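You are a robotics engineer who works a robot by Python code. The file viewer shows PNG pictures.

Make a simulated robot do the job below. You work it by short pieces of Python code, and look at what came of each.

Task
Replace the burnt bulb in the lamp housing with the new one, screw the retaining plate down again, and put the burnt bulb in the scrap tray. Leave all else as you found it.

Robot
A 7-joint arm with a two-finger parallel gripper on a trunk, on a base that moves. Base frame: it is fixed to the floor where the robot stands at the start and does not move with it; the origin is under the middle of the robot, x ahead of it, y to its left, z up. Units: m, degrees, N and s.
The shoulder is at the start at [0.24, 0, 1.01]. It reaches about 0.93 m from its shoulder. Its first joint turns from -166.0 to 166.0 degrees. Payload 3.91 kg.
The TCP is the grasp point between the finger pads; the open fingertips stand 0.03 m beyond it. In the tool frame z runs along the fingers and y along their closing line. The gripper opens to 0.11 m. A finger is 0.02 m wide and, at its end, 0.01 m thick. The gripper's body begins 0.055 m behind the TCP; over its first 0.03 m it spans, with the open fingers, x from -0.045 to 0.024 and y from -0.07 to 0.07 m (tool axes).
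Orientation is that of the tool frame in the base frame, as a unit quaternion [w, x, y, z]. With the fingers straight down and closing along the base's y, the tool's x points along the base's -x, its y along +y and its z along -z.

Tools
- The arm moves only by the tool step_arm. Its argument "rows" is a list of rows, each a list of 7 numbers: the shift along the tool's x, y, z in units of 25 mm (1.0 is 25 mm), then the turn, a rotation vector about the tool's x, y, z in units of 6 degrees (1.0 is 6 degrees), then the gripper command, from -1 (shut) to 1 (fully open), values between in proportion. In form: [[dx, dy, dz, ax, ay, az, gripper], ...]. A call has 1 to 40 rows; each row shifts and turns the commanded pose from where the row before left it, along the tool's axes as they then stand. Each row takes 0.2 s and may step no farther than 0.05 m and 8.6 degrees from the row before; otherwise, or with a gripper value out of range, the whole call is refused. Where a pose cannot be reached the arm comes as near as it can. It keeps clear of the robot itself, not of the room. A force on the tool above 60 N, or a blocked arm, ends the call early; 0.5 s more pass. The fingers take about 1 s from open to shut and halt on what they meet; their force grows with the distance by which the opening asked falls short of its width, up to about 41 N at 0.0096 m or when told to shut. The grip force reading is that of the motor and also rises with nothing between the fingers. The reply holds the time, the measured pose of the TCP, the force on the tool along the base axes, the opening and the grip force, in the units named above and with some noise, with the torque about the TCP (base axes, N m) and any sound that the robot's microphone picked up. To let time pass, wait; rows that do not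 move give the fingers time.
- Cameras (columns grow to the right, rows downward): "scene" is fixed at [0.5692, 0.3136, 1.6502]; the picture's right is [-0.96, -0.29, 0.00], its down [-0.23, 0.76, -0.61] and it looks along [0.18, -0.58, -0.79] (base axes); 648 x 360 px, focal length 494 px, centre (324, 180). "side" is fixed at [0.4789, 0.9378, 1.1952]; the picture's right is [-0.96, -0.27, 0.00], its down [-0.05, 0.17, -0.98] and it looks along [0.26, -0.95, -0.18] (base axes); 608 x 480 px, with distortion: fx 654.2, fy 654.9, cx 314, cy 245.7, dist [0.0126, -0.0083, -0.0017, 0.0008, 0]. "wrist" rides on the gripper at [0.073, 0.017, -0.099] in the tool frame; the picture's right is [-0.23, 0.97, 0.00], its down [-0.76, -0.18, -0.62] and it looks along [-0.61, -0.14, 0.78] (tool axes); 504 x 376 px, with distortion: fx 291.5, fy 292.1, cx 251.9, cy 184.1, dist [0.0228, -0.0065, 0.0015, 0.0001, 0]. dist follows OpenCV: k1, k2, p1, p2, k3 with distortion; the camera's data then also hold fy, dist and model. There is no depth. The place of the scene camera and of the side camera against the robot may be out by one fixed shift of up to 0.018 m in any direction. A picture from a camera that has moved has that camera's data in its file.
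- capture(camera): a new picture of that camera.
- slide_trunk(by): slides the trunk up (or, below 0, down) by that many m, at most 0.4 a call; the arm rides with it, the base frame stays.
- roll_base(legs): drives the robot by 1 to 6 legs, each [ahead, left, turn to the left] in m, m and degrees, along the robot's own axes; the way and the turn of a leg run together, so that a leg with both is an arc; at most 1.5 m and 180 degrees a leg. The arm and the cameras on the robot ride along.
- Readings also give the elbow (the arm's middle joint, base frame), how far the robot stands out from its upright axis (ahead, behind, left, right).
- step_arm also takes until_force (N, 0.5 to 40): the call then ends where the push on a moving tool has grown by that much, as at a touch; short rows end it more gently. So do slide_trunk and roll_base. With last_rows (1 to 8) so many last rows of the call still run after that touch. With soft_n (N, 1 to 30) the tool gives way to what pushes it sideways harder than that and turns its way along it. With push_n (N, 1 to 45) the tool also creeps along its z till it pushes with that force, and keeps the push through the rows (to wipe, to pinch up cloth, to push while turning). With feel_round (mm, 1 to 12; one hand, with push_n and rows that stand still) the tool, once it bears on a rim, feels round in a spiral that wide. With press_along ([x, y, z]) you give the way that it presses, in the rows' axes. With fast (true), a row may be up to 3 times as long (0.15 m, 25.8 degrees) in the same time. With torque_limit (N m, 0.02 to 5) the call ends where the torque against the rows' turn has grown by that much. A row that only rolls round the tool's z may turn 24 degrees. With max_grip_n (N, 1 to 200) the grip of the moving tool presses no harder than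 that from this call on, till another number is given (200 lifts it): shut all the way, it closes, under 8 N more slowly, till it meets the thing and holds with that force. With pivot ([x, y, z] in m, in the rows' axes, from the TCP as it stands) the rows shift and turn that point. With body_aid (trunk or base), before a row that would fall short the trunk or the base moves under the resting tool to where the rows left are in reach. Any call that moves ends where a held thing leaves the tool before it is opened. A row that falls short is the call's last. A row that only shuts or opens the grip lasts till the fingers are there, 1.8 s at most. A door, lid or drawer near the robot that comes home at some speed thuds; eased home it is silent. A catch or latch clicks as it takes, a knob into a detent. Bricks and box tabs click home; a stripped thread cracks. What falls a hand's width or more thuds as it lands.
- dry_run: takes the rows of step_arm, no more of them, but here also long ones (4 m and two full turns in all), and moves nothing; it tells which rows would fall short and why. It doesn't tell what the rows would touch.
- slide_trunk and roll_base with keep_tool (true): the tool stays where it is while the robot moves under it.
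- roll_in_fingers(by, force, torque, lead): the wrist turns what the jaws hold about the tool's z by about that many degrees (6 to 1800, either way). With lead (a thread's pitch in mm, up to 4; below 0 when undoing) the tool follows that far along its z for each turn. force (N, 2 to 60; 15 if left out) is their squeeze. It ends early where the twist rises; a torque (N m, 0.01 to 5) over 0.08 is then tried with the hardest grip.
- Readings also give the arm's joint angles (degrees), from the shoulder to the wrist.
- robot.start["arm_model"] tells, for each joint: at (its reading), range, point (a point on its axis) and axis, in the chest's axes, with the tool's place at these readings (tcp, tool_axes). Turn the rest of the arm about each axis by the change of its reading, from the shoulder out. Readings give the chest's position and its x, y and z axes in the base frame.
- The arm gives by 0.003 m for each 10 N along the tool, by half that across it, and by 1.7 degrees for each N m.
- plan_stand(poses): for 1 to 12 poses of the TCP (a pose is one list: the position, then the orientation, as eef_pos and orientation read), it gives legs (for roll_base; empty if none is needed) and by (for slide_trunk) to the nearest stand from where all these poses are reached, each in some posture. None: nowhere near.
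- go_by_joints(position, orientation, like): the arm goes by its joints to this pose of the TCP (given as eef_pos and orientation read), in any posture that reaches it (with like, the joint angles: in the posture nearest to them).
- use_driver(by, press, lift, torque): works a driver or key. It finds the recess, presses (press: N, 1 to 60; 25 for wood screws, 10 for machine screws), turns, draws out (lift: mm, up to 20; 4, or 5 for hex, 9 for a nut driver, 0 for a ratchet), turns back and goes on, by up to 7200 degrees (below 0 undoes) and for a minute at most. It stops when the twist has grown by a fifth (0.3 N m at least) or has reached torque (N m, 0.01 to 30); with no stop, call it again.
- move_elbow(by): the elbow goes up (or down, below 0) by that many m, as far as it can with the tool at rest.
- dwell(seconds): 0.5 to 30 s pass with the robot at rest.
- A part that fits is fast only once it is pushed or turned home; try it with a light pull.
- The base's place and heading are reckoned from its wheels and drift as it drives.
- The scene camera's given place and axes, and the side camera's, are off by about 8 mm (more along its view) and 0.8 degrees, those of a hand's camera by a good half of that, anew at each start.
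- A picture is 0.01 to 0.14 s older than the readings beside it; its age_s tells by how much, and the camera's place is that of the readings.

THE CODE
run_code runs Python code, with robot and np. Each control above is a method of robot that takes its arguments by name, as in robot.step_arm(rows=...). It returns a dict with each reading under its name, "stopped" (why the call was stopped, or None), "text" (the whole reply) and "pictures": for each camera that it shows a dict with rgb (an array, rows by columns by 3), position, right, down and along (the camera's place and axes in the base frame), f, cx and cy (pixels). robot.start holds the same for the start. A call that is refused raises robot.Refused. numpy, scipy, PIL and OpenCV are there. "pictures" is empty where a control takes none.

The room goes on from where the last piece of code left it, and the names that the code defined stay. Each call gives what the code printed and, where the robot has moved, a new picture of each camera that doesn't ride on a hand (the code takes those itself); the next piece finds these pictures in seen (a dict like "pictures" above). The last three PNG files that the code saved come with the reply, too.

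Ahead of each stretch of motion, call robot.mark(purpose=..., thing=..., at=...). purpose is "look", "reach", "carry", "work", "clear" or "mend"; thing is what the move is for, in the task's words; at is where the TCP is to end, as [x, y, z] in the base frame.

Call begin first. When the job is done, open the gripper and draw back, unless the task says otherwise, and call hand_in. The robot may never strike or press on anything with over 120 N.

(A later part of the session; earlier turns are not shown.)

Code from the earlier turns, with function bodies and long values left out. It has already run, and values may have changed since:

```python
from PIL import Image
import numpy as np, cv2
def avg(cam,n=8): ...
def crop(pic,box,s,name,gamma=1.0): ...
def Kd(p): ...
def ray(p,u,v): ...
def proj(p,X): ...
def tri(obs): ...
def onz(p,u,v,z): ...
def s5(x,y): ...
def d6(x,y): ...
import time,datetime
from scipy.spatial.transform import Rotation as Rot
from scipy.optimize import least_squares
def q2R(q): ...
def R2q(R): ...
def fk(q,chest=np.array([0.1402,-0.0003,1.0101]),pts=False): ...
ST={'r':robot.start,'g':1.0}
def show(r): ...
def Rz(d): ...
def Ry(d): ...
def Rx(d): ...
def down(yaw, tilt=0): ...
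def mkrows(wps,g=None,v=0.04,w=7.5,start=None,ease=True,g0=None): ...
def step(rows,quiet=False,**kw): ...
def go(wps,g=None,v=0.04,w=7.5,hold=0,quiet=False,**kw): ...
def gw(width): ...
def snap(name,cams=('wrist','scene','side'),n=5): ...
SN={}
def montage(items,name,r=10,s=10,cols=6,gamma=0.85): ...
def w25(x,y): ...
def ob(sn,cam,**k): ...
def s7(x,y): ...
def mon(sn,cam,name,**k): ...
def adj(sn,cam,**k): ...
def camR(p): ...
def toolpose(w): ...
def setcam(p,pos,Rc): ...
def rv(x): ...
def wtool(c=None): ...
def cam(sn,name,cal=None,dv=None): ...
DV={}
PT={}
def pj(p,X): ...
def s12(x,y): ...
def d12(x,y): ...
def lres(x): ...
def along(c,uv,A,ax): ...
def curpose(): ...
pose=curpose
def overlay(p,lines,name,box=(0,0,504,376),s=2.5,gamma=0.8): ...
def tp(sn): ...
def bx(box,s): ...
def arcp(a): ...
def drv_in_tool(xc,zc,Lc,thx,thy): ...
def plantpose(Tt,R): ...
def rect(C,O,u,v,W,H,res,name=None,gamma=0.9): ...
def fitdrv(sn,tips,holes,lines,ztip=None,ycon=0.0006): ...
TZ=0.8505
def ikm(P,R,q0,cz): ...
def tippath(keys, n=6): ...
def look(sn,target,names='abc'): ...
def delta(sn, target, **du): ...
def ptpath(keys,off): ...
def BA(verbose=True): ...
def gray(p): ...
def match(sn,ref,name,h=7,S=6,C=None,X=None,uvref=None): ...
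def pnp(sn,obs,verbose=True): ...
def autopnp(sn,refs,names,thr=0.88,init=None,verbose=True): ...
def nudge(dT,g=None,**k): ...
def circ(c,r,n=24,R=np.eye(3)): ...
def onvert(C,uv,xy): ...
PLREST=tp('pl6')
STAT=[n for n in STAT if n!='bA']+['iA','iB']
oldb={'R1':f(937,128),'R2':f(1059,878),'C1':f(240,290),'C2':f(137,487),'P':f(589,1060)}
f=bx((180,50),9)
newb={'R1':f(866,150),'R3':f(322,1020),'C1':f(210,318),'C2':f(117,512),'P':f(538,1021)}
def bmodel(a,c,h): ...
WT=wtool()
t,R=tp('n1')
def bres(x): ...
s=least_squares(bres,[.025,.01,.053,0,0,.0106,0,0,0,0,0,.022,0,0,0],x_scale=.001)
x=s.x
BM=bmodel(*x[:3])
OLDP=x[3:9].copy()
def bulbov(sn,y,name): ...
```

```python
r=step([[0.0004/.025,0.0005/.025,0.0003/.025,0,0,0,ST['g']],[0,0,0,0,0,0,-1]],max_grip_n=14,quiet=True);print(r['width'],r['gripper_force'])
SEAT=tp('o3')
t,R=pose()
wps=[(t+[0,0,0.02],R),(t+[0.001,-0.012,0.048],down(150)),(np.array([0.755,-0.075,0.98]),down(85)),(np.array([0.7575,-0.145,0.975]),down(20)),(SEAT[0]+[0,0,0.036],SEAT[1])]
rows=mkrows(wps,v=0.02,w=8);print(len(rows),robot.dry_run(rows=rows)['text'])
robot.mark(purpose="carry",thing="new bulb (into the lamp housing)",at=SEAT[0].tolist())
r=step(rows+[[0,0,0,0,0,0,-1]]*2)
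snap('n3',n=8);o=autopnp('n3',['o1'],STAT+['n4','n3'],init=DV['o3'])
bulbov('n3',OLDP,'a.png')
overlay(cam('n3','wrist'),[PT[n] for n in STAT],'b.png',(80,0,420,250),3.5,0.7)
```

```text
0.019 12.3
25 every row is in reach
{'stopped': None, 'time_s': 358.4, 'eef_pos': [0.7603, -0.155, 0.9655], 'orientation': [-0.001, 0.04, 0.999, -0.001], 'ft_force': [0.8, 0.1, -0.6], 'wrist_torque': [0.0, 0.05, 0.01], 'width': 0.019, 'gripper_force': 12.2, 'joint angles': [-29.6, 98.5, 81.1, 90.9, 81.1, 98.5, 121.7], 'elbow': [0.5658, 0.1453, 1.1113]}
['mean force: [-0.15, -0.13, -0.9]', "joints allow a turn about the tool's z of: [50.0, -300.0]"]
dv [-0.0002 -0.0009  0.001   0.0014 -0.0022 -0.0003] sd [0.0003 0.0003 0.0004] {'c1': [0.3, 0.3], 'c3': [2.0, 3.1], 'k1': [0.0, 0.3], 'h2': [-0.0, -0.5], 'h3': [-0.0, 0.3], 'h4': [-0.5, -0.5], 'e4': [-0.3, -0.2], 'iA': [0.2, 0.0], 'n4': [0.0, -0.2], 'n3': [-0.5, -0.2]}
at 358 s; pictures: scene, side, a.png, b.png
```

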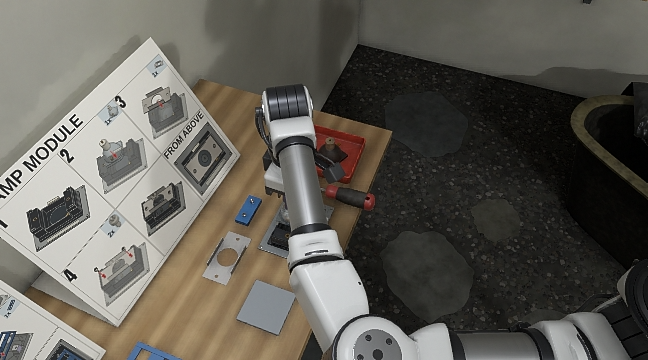

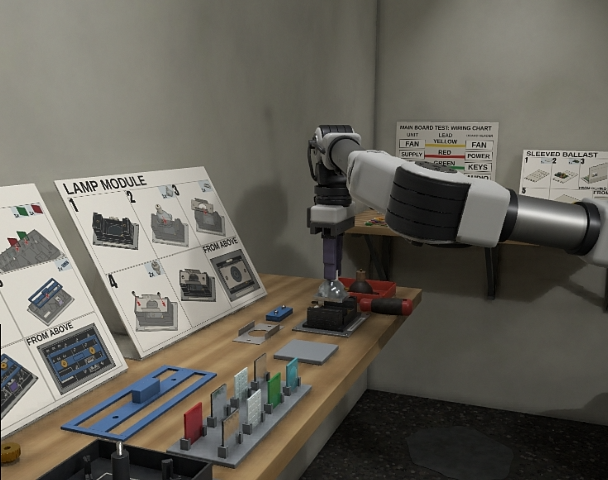

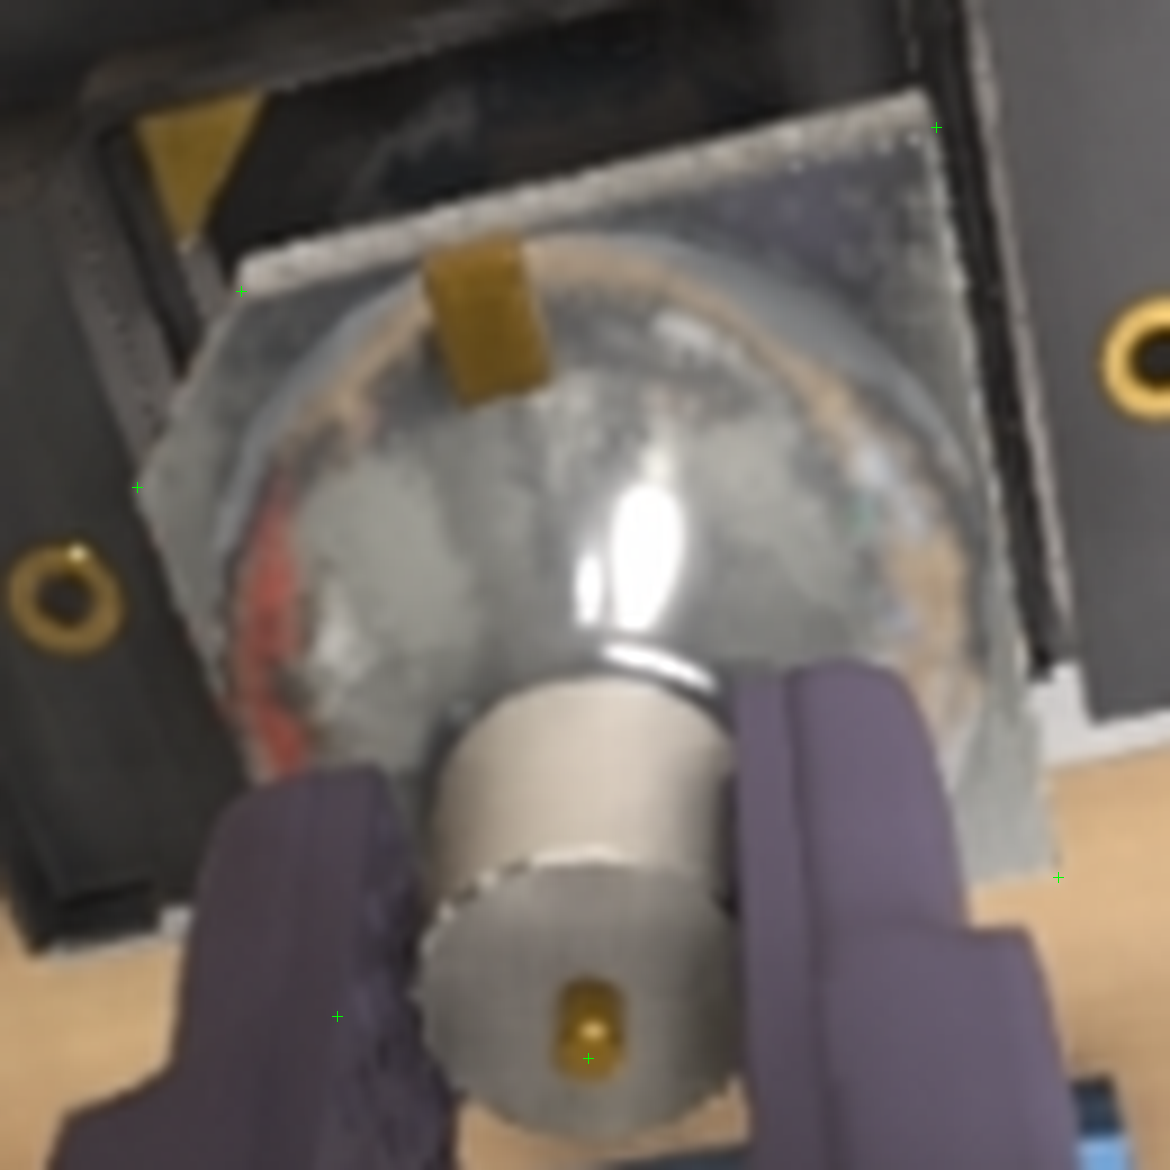

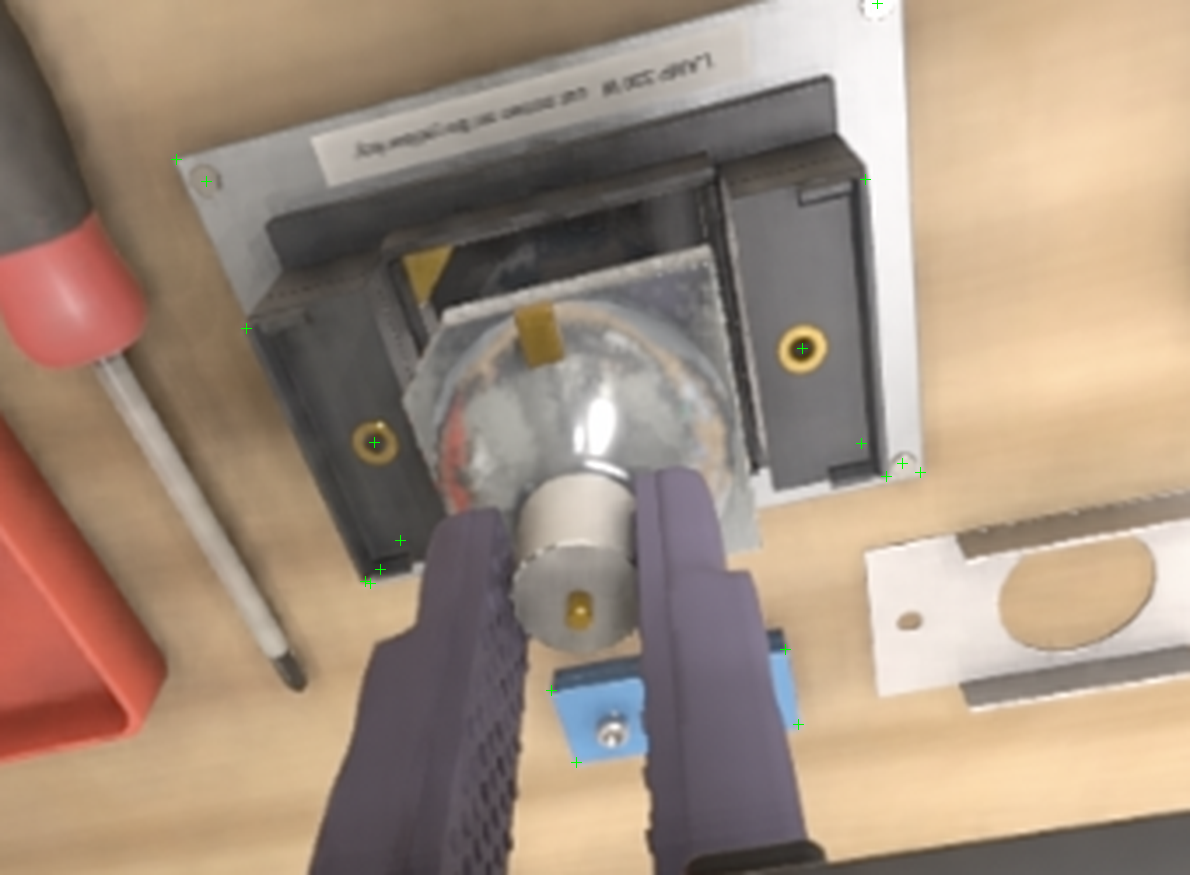

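```python
STAT2=[n for n in STAT if n!='c3']+['n4']
o=autopnp('o3',['o1'],STAT2,init=DV['o3']);SEAT=tp('o3')
def err(sn,target):
    t,R=tp(sn);return R.T@(target[0]-t),Rot.from_matrix(R.T@target[1]).as_rotvec(degrees=True)
e,a=err('n3',SEAT);print(e,a)
a=a*[0.5,0.5,1]
r=step([[e[0]/.025,e[1]/.025,(e[2]-0.027)/.025,*(a/6).tolist(),-1],[0,0,0.009/.025,0,0,0,-1],[0,0,0,0,0,0,-1]],quiet=True,until_force=3);print(r['stopped'])
snap('n4',n=8);o=autopnp('n4',['o1'],STAT2,init=DV['n3'])
print(err('n4',SEAT))
bulbov('n4',OLDP,'a.png')
```

```text
dv [-0.0004 -0.0006  0.0006 -0.0012  0.      0.0013] sd [0.0002 0.0002 0.0003] {'c4': [0.5, 0.1], 'k1': [0.2, 0.1], 'h2': [-0.4, -0.8], 'h3': [0.0, 0.0], 'h4': [-0.3, 0.3], 'e4': [-0.1, 0.2], 'iA': [0.1, -0.3], 'iB': [-0.1, 0.0], 'n4': [-0.1, 0.1]}
[0.0011 0.0002 0.0397] [0.2406 0.1672 0.2899]
None
dv [-0.0011  0.0004  0.     -0.0005  0.0004  0.0003] sd [0.0002 0.0002 0.0003] {'c1': [0.5, 0.3], 'k1': [-0.0, 0.0], 'h2': [-0.2, -1.0], 'h3': [0.2, 0.4], 'h4': [-0.5, -0.0], 'e4': [0.0, 0.1], 'iA': [0.3, -0.0], 'iB': [-0.0, 0.0], 'n4': [-0.3, -0.2]}
(array([ 0.0014, -0.0003,  0.0165]), array([ 0.0676,  0.1075, -0.2087]))
at 360 s; pictures: scene, side, a.png
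```

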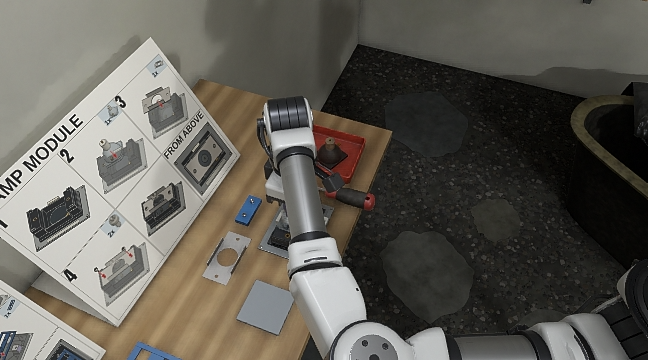

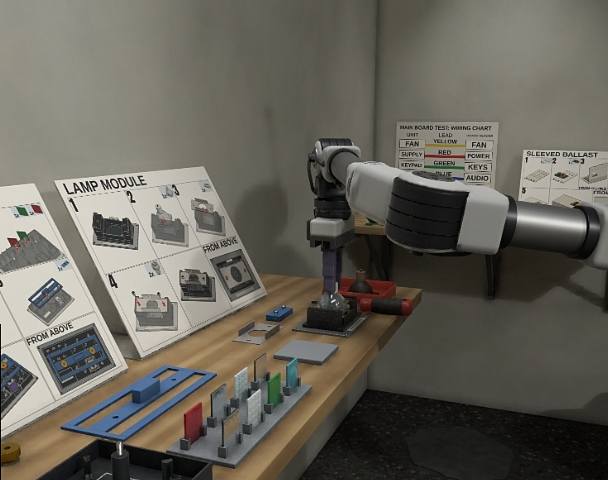

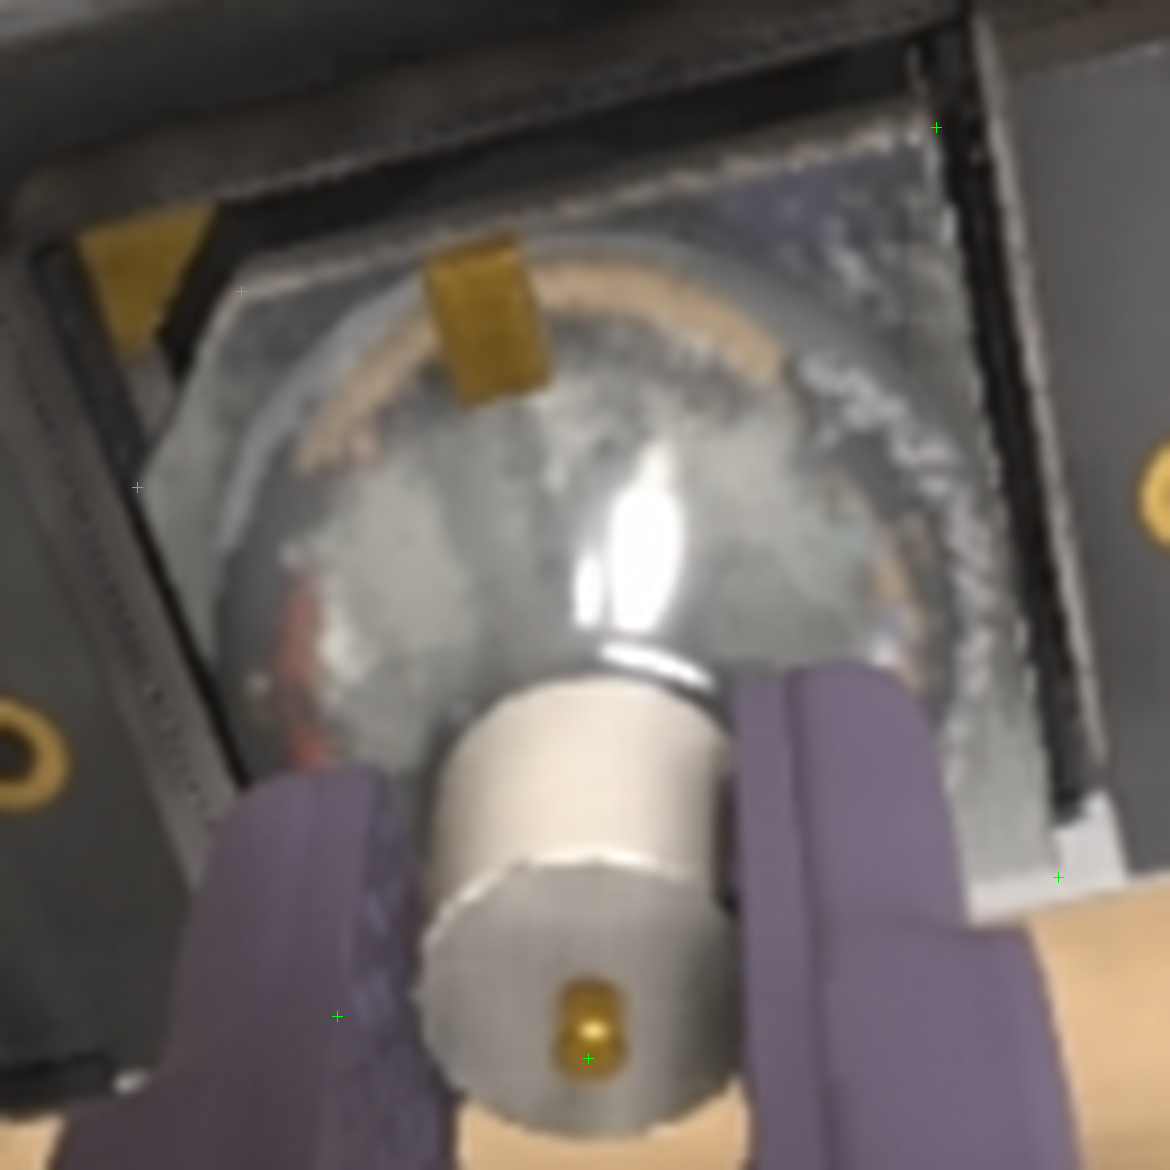

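```python
rows=[[0.0012/.025,-0.0002/.025,0,0,0,0,-1]]+[[0,0,0.003/.025,0,0,0,-1]]*6+[[0,0,0.0015/.025,0,0,0,-1]]
r=step(rows,until_force=3)
snap('n5',n=8);o=autopnp('n5',['o1'],STAT2,init=DV['n4'])
print(err('n5',SEAT))
bulbov('n5',OLDP,'a.png')
```

```text
{'stopped': "stopped in row 8: the force on the tool changed by as much as was asked; the commanded pose now lies on the row's line, as far along as the tool got", 'time_s': 361.9, 'eef_pos': [0.7576, -0.156, 0.9273], 'orientation': [0.0, 0.043, 0.999, -0.002], 'ft_force': [0.4, -0.5, 0.9], 'wrist_torque': [0.01, -0.03, -0.03], 'width': 0.019, 'gripper_force': 11.8, 'joint angles': [-30.3, 95.8, 83.9, 93.2, 83.8, 95.6, 121.4], 'elbow': [0.5649, 0.149, 1.0921]}
["joints allow a turn about the tool's z of: [50.0, -300.0]", "stopped in row 8: the force on the tool changed by as much as was asked; the commanded pose now lies on the row's line, as far along as the tool got"]
dv [-0.0011  0.0002  0.0001 -0.0002  0.0004  0.0003] sd [0.0002 0.0002 0.0003] {'c1': [0.2, 0.3], 'c4': [0.5, 0.1], 'k1': [0.2, 0.1], 'h2': [-0.3, -0.7], 'h3': [0.1, 0.1], 'h4': [-0.3, 0.0], 'e4': [0.0, -0.0], 'iA': [0.2, -0.1], 'iB': [-0.3, -0.0], 'n4': [-0.3, 0.0]}
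(array([-0.0009,  0.0004,  0.001 ]), array([ 0.1211,  0.2108, -0.1668]))
at 362 s; pictures: scene, side, a.png
```

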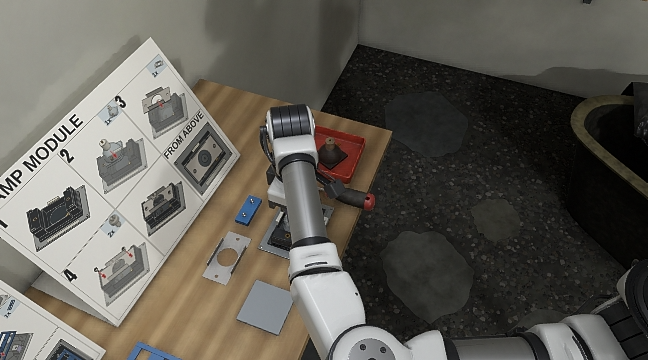

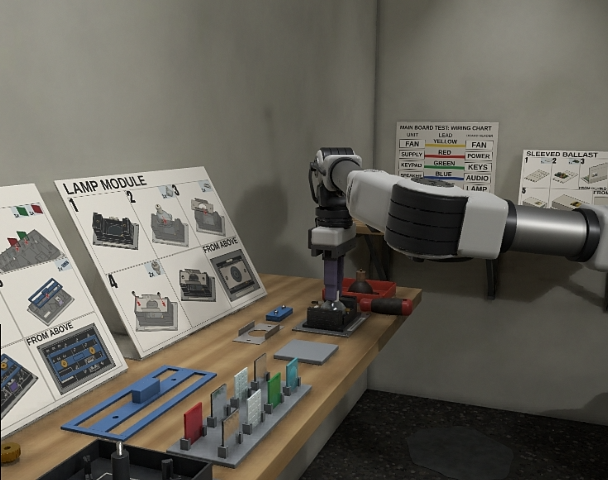

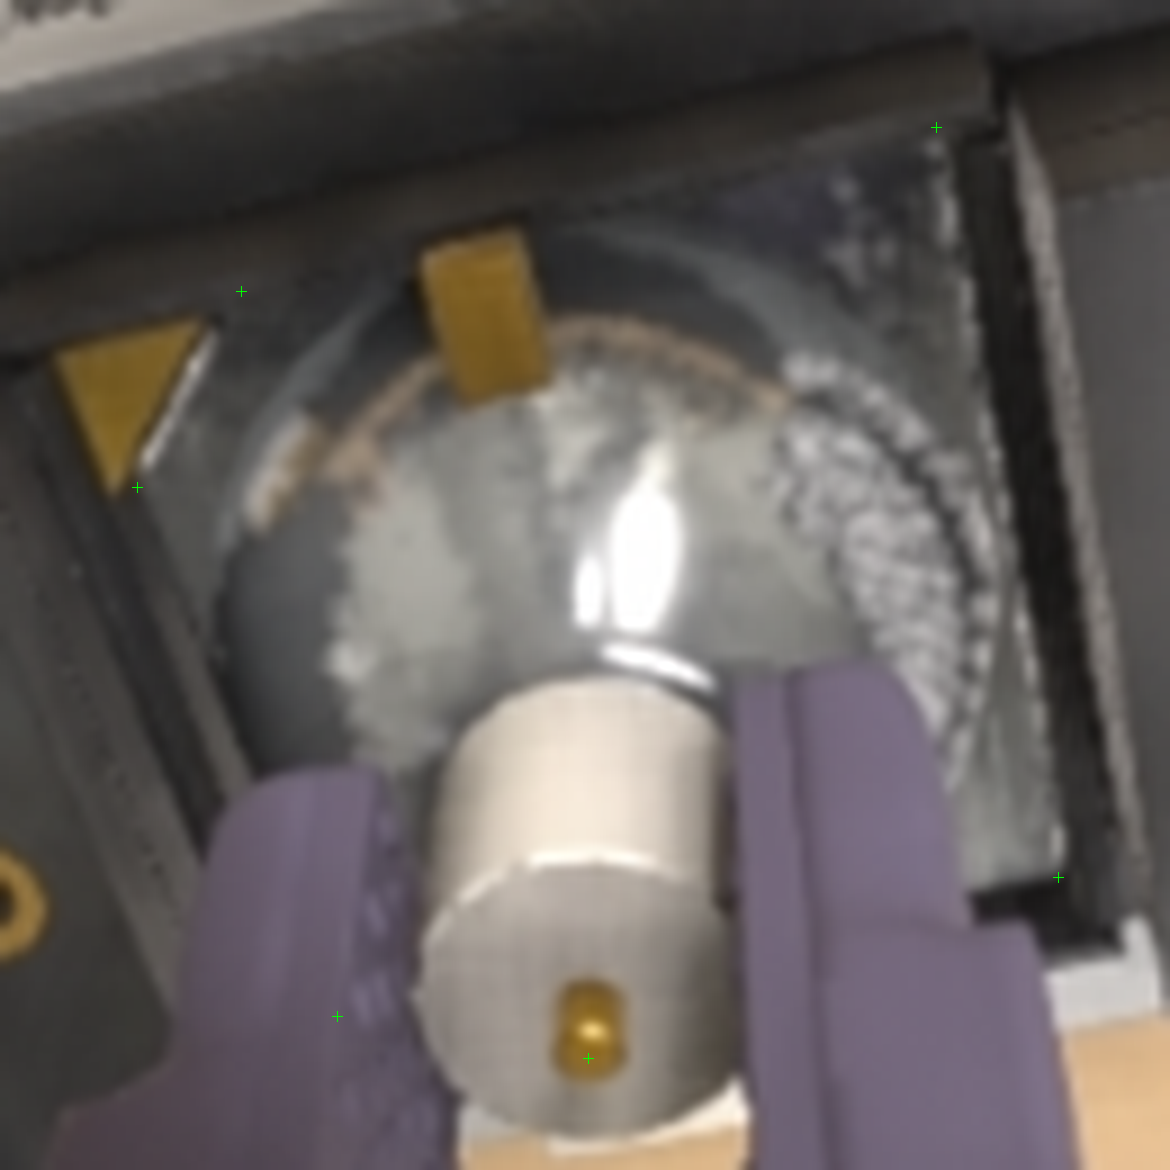

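```python
robot.mark(purpose="clear",thing="new bulb",at=(SEAT[0]+[0,0,0.035]).tolist())
r=step([[0,0,0,0,0,0,gw(0.036)]],quiet=True)
snap('n6',('wrist',))
t,R=pose()
tq,Rq=PLREST
wps=[(t+[0,0,0.032],R),(np.array([0.80,-0.115,0.962]),down(40)),(tq+[-0.004,-0.004,0.04],down(80)),(tq+[0,0,0.014],Rq)]
rows=mkrows(wps,v=0.025,w=8)
for i,row in enumerate(rows): row[6]=gw(0.036) if i<2 else gw(0.062)
robot.mark(purpose="reach",thing="retaining plate",at=tq.tolist())
r=step(rows+[[0,0,0,0,0,0,rows[-1][6]]]*2)
snap('pl7',n=8)
crop(SN['pl7']['wrist'],(100,0,400,270),3.5,'a.png',0.9)
overlay(cam('pl7','side'),[PT['old']],'b.png',(290,270,380,340),12,0.7)
overlay(cam('pl7','scene'),[PT['old']],'c.png',(255,180,345,270),11,0.7)
```

```text
{'stopped': None, 'time_s': 366.0, 'eef_pos': [0.8625, -0.0559, 0.8938], 'orientation': [-0.002, -0.679, 0.734, -0.001], 'ft_force': [-0.6, 0.7, 0.6], 'wrist_torque': [0.03, 0.0, -0.02], 'width': 0.0623, 'gripper_force': 0.0, 'joint angles': [-30.7, 95.8, 90.6, 71.2, 84.0, 91.2, 53.8], 'elbow': [0.567, 0.1516, 1.0896]}
['mean force: [0.02, -0.21, -0.38]', "joints allow a turn about the tool's z of: [110.0, -230.0]"]
at 366 s; pictures: scene, side, a.png, b.png, c.png
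```

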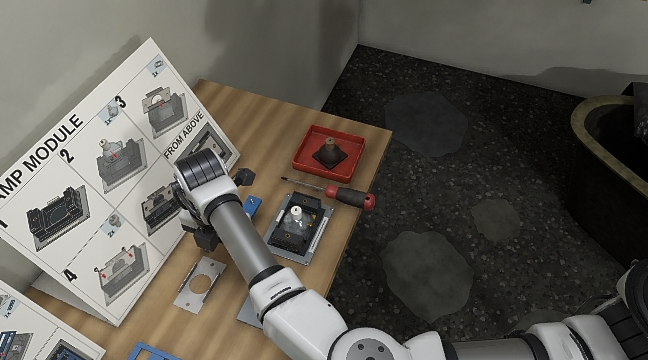

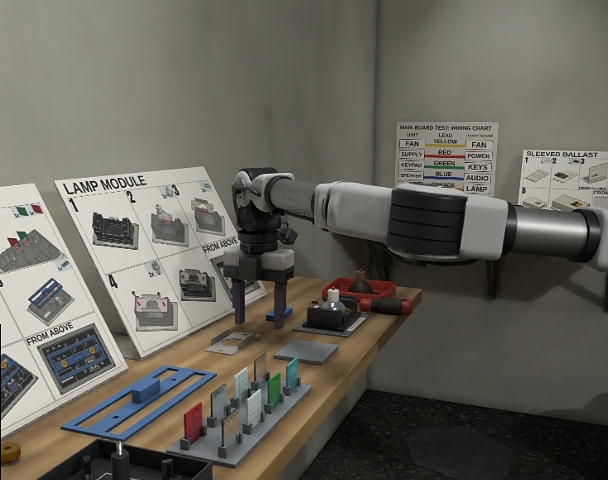

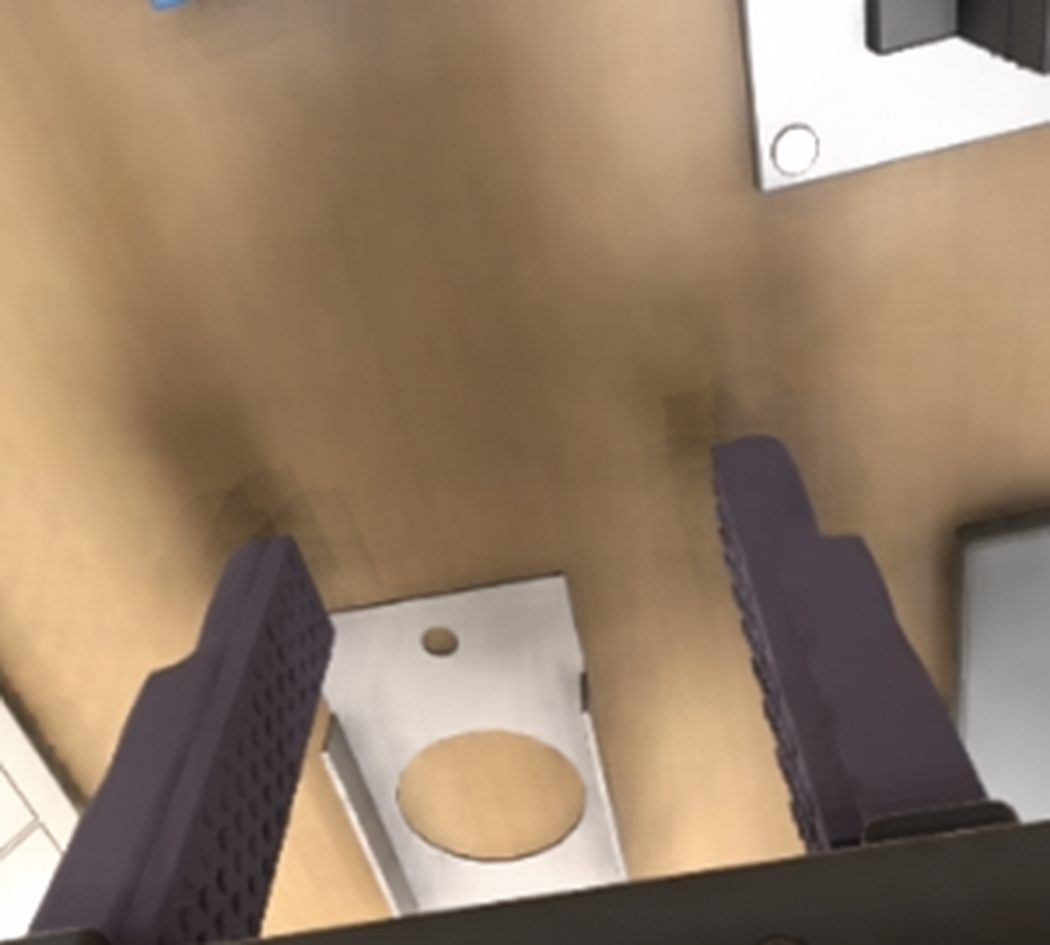

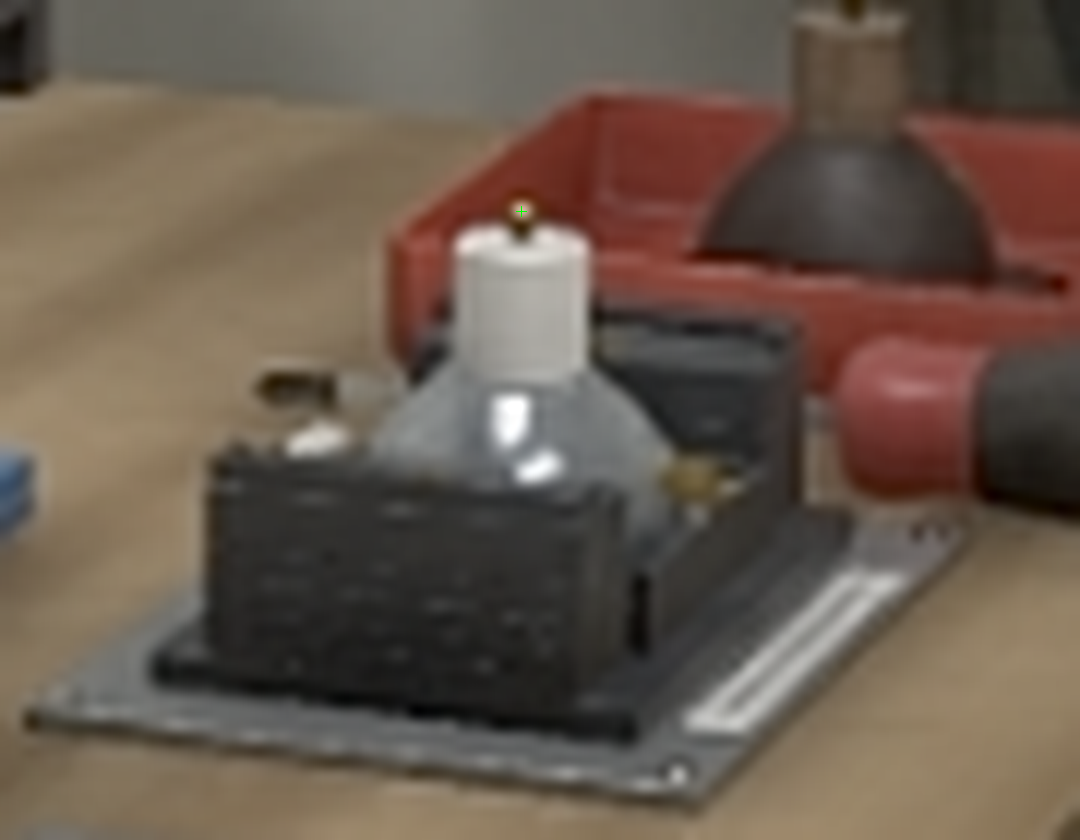

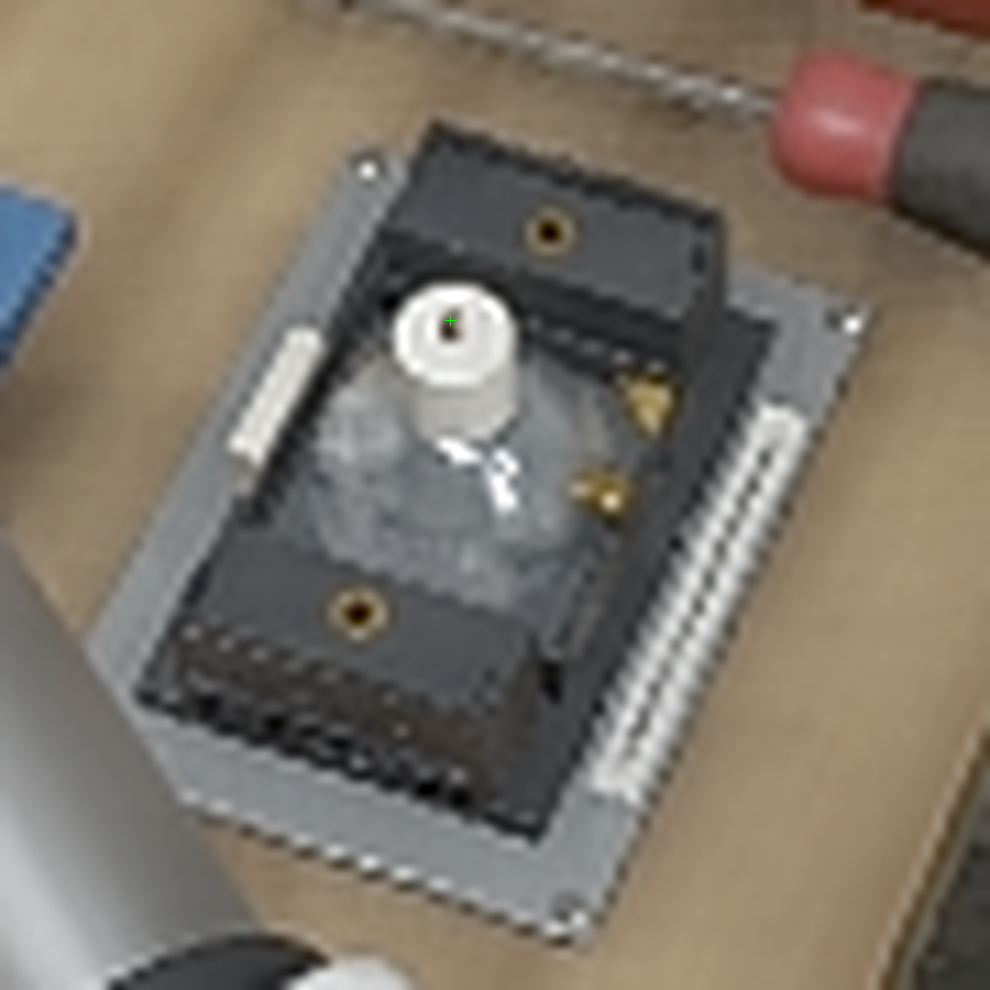

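```python
print(ST['r']['text'])
o=autopnp('pl7',['f5','f1','b1'],['c3','k3','n2'],thr=0.7)
C=cam('pl7','wrist');f=bx((100,0),3.5);zp=TZ+0.0015
h=onz(C,*f(439,641),zp);c4=onz(C,*f(564,575),zp);big=onz(C,*f(491,792),zp);print(h,c4,big)
CS=cam('pl7','scene')
crop(SN['pl7']['scene'],(160,235,250,320),12,'a.png',0.7)
crop(SN['pl7']['side'],(190,300,300,370),11,'b.png',0.7)
crop(SN['n6']['wrist'],(0,0,504,376),2,'c.png',0.9)
```

```text
time_s: 366.0
eef_pos: [0.8625, -0.0559, 0.8938]
orientation: [-0.002, -0.679, 0.734, -0.001]
ft_force: [-0.6, 0.7, 0.6]
mean force: [0.02, -0.21, -0.38]
wrist_torque: [0.03, 0.0, -0.02]
width: 0.0623
gripper_force: 0.0
joint angles: [-30.7, 95.8, 90.6, 71.2, 84.0, 91.2, 53.8]
elbow: [0.567, 0.1516, 1.0896]
joints allow a turn about the tool's z of: [110.0, -230.0]
trunk travel left (down, up): [-0.567, 0.115]
robot x, y, heading: [0.002, -0.0002, 0.1]
stands out: [0.92, 0.34, 0.34, 0.34]
chest position: [0.1404, 0.0005, 1.0525]
chest axes: [[1.0, 0.0, 0.0], [0.0, 1.0, 0.0], [0.0, 0.0, 1.0]]
dv [ 0.0001 -0.0001  0.0003  0.0002 -0.      0.0006] sd [0.0003 0.0004 0.0014] {'c3': [0.0, 0.1], 'k3': [0.3, 0.3], 'n2': [-0.3, -0.3]}
[ 0.8828 -0.032   0.852 ] [ 0.8571 -0.0388  0.852 ] [0.8865 0.0077 0.852 ]
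at 366 s; pictures: a.png, b.png, c.png
```

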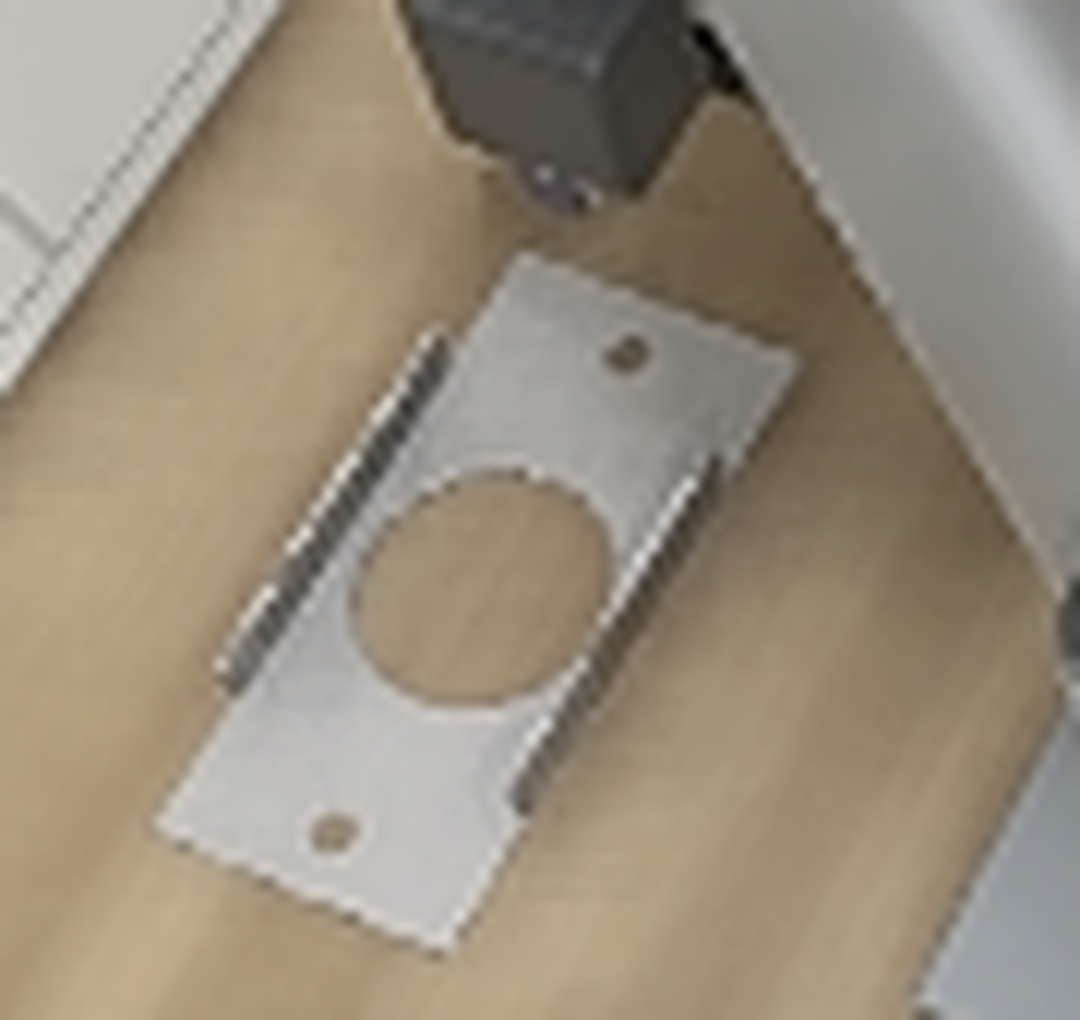

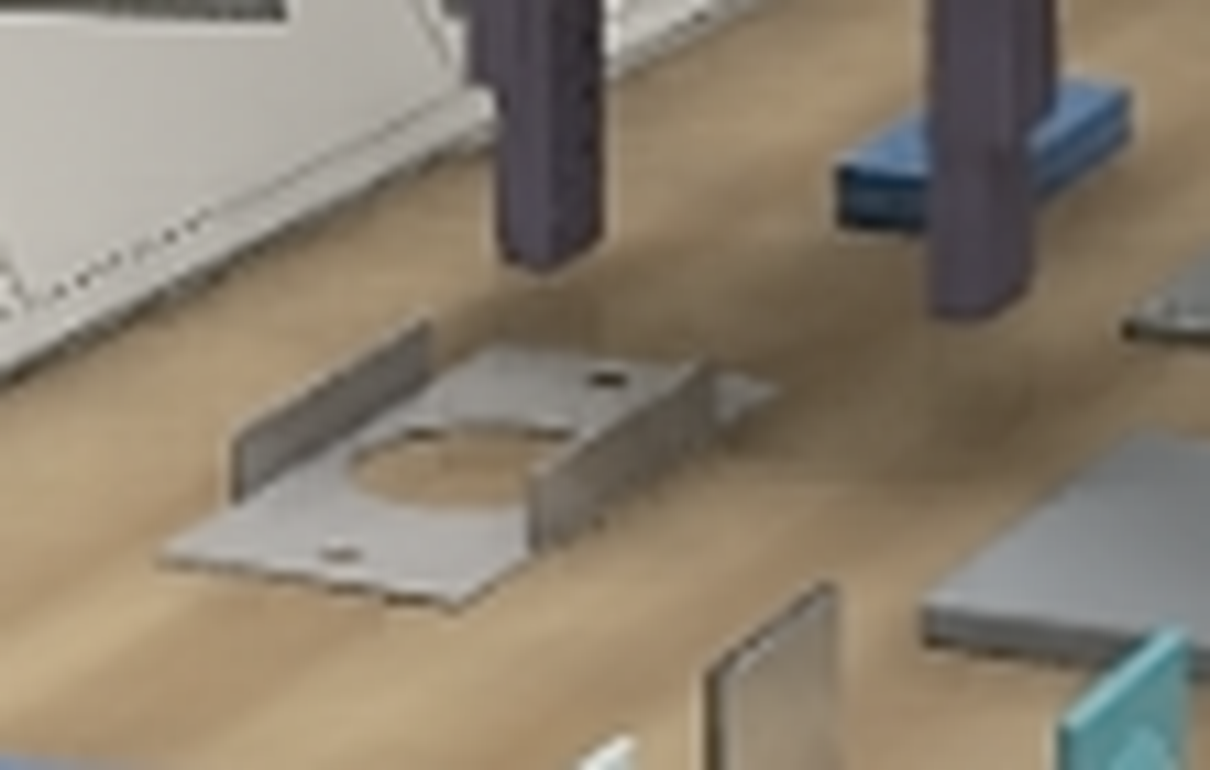

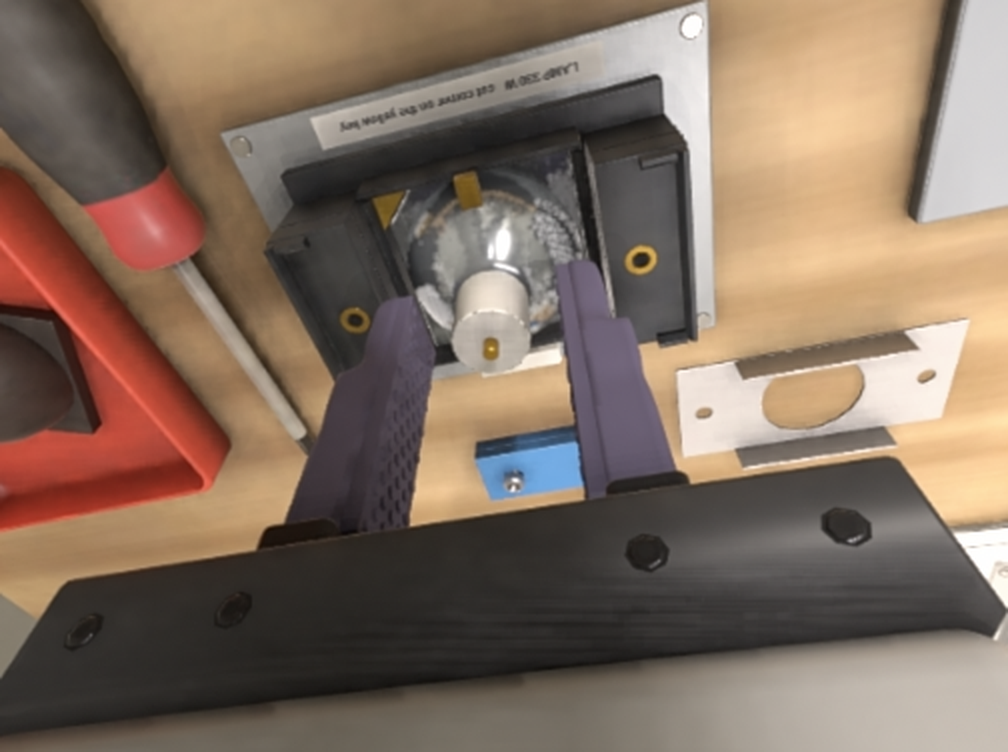

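```python
f=bx((160,235),12)
a,b=onz(CS,*f(627,355),zp),onz(CS,*f(333,833),zp);print(a,b,np.linalg.norm(a-b))
pc=(a+b)/2;yw=np.degrees(np.arctan2(*(b-a)[1::-1]));print(pc,yw)
t,R=pose()
robot.mark(purpose="mend",thing="retaining plate (it slid; reach it)",at=(pc+[0,0,0.031]).tolist())
r=go([(t+[0.004,0.012,0.018],R),(pc+[-0.002,-0.006,0.06],down(yw)),(pc+[0,0,0.051],down(yw))],v=0.018,hold=2,g=gw(0.066))
snap('pl8',n=8)
crop(SN['pl8']['wrist'],(100,0,400,270),4,'a.png',0.9)
```

```text
[ 0.882  -0.0349  0.852 ] [0.8902 0.0488 0.852 ] 0.08407108205735198
[0.8861 0.0069 0.852 ] 84.41657025997245
{'stopped': None, 'time_s': 367.7, 'eef_pos': [0.8862, 0.0053, 0.9047], 'orientation': [0.0, -0.672, 0.741, -0.003], 'ft_force': [0.1, 1.1, -0.7], 'wrist_torque': [-0.02, -0.01, 0.02], 'width': 0.0662, 'gripper_force': 0.1, 'joint angles': [-32.7, 96.2, 90.5, 64.0, 84.2, 91.9, 64.1], 'elbow': [0.5589, 0.1663, 1.0921]}
['mean force: [0.04, -0.09, -0.05]', "joints allow a turn about the tool's z of: [100.0, -240.0]"]
at 368 s; pictures: scene, side, a.png
```

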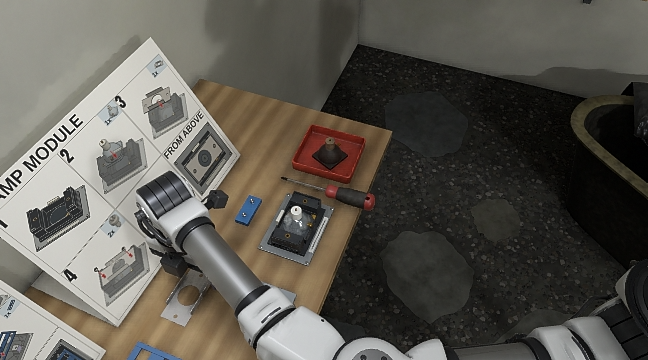

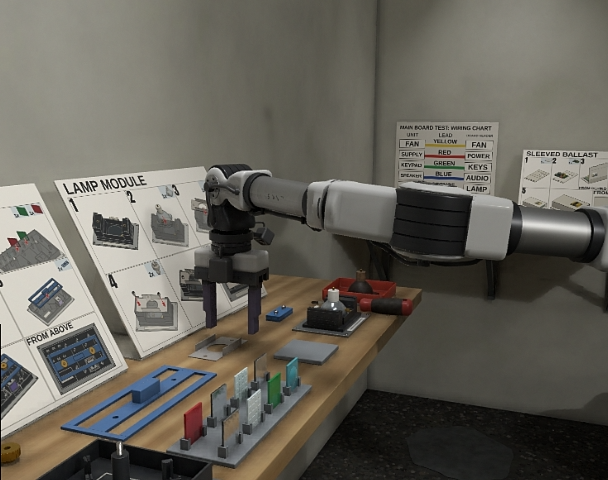

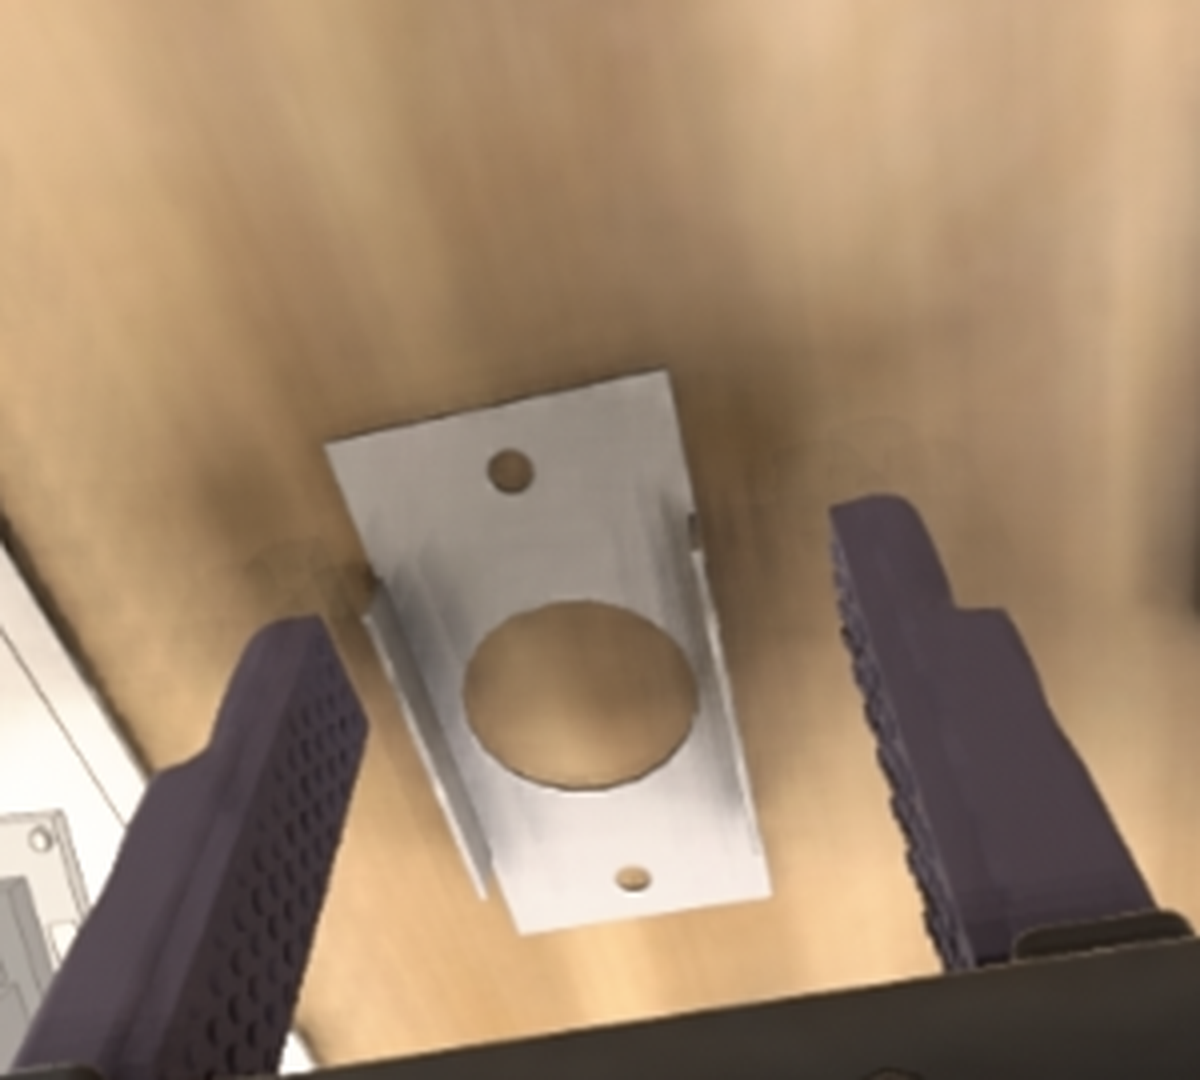

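```python
C=cam('pl8','wrist');f=bx((100,0),4)
pts={n:onz(C,*f(*uv),zp) for n,uv in dict(oB=(510,471),oA=(633,878),q1=(325,444),q4=(667,371),q2=(521,935),q3=(772,895)).items()}
print(pts,(pts['oA']+pts['oB'])/2,np.linalg.norm(pts['oA']-pts['oB']),tp('pl8')[0])
r1=robot.capture(camera='scene');time.sleep(1.5);r2=robot.capture(camera='scene');print(r1['text'],r2['text'],r1['taken'],r2['taken'])
ims=[]
for p in [SN['n5']['scene'],SN['pl7']['scene'],SN['pl8']['scene'],r2['pictures']['scene']]:
    ims.append(np.array(Image.fromarray(np.clip(p['rgb'],0,255).astype(np.uint8)).crop((140,215,260,345)).resize((480,520),Image.LANCZOS)))
Image.fromarray(np.vstack([np.hstack(ims[:2]),np.hstack(ims[2:])])).save('a.png')
crop(SN['pl8']['side'],(170,280,300,380),9,'b.png',0.7)
```

```text
{'oB': array([ 0.8918, -0.0101,  0.852 ]), 'oA': array([0.9003, 0.0721, 0.852 ]), 'q1': array([ 0.9148, -0.0221,  0.852 ]), 'q4': array([ 0.8664, -0.0167,  0.852 ]), 'q2': array([0.9255, 0.0799, 0.852 ]), 'q3': array([0.8771, 0.0845, 0.852 ])} [0.896 0.031 0.852] 0.08269113803034404 [0.8853 0.0051 0.9029]
taken taken
at 368 s; pictures: a.png, b.png
```

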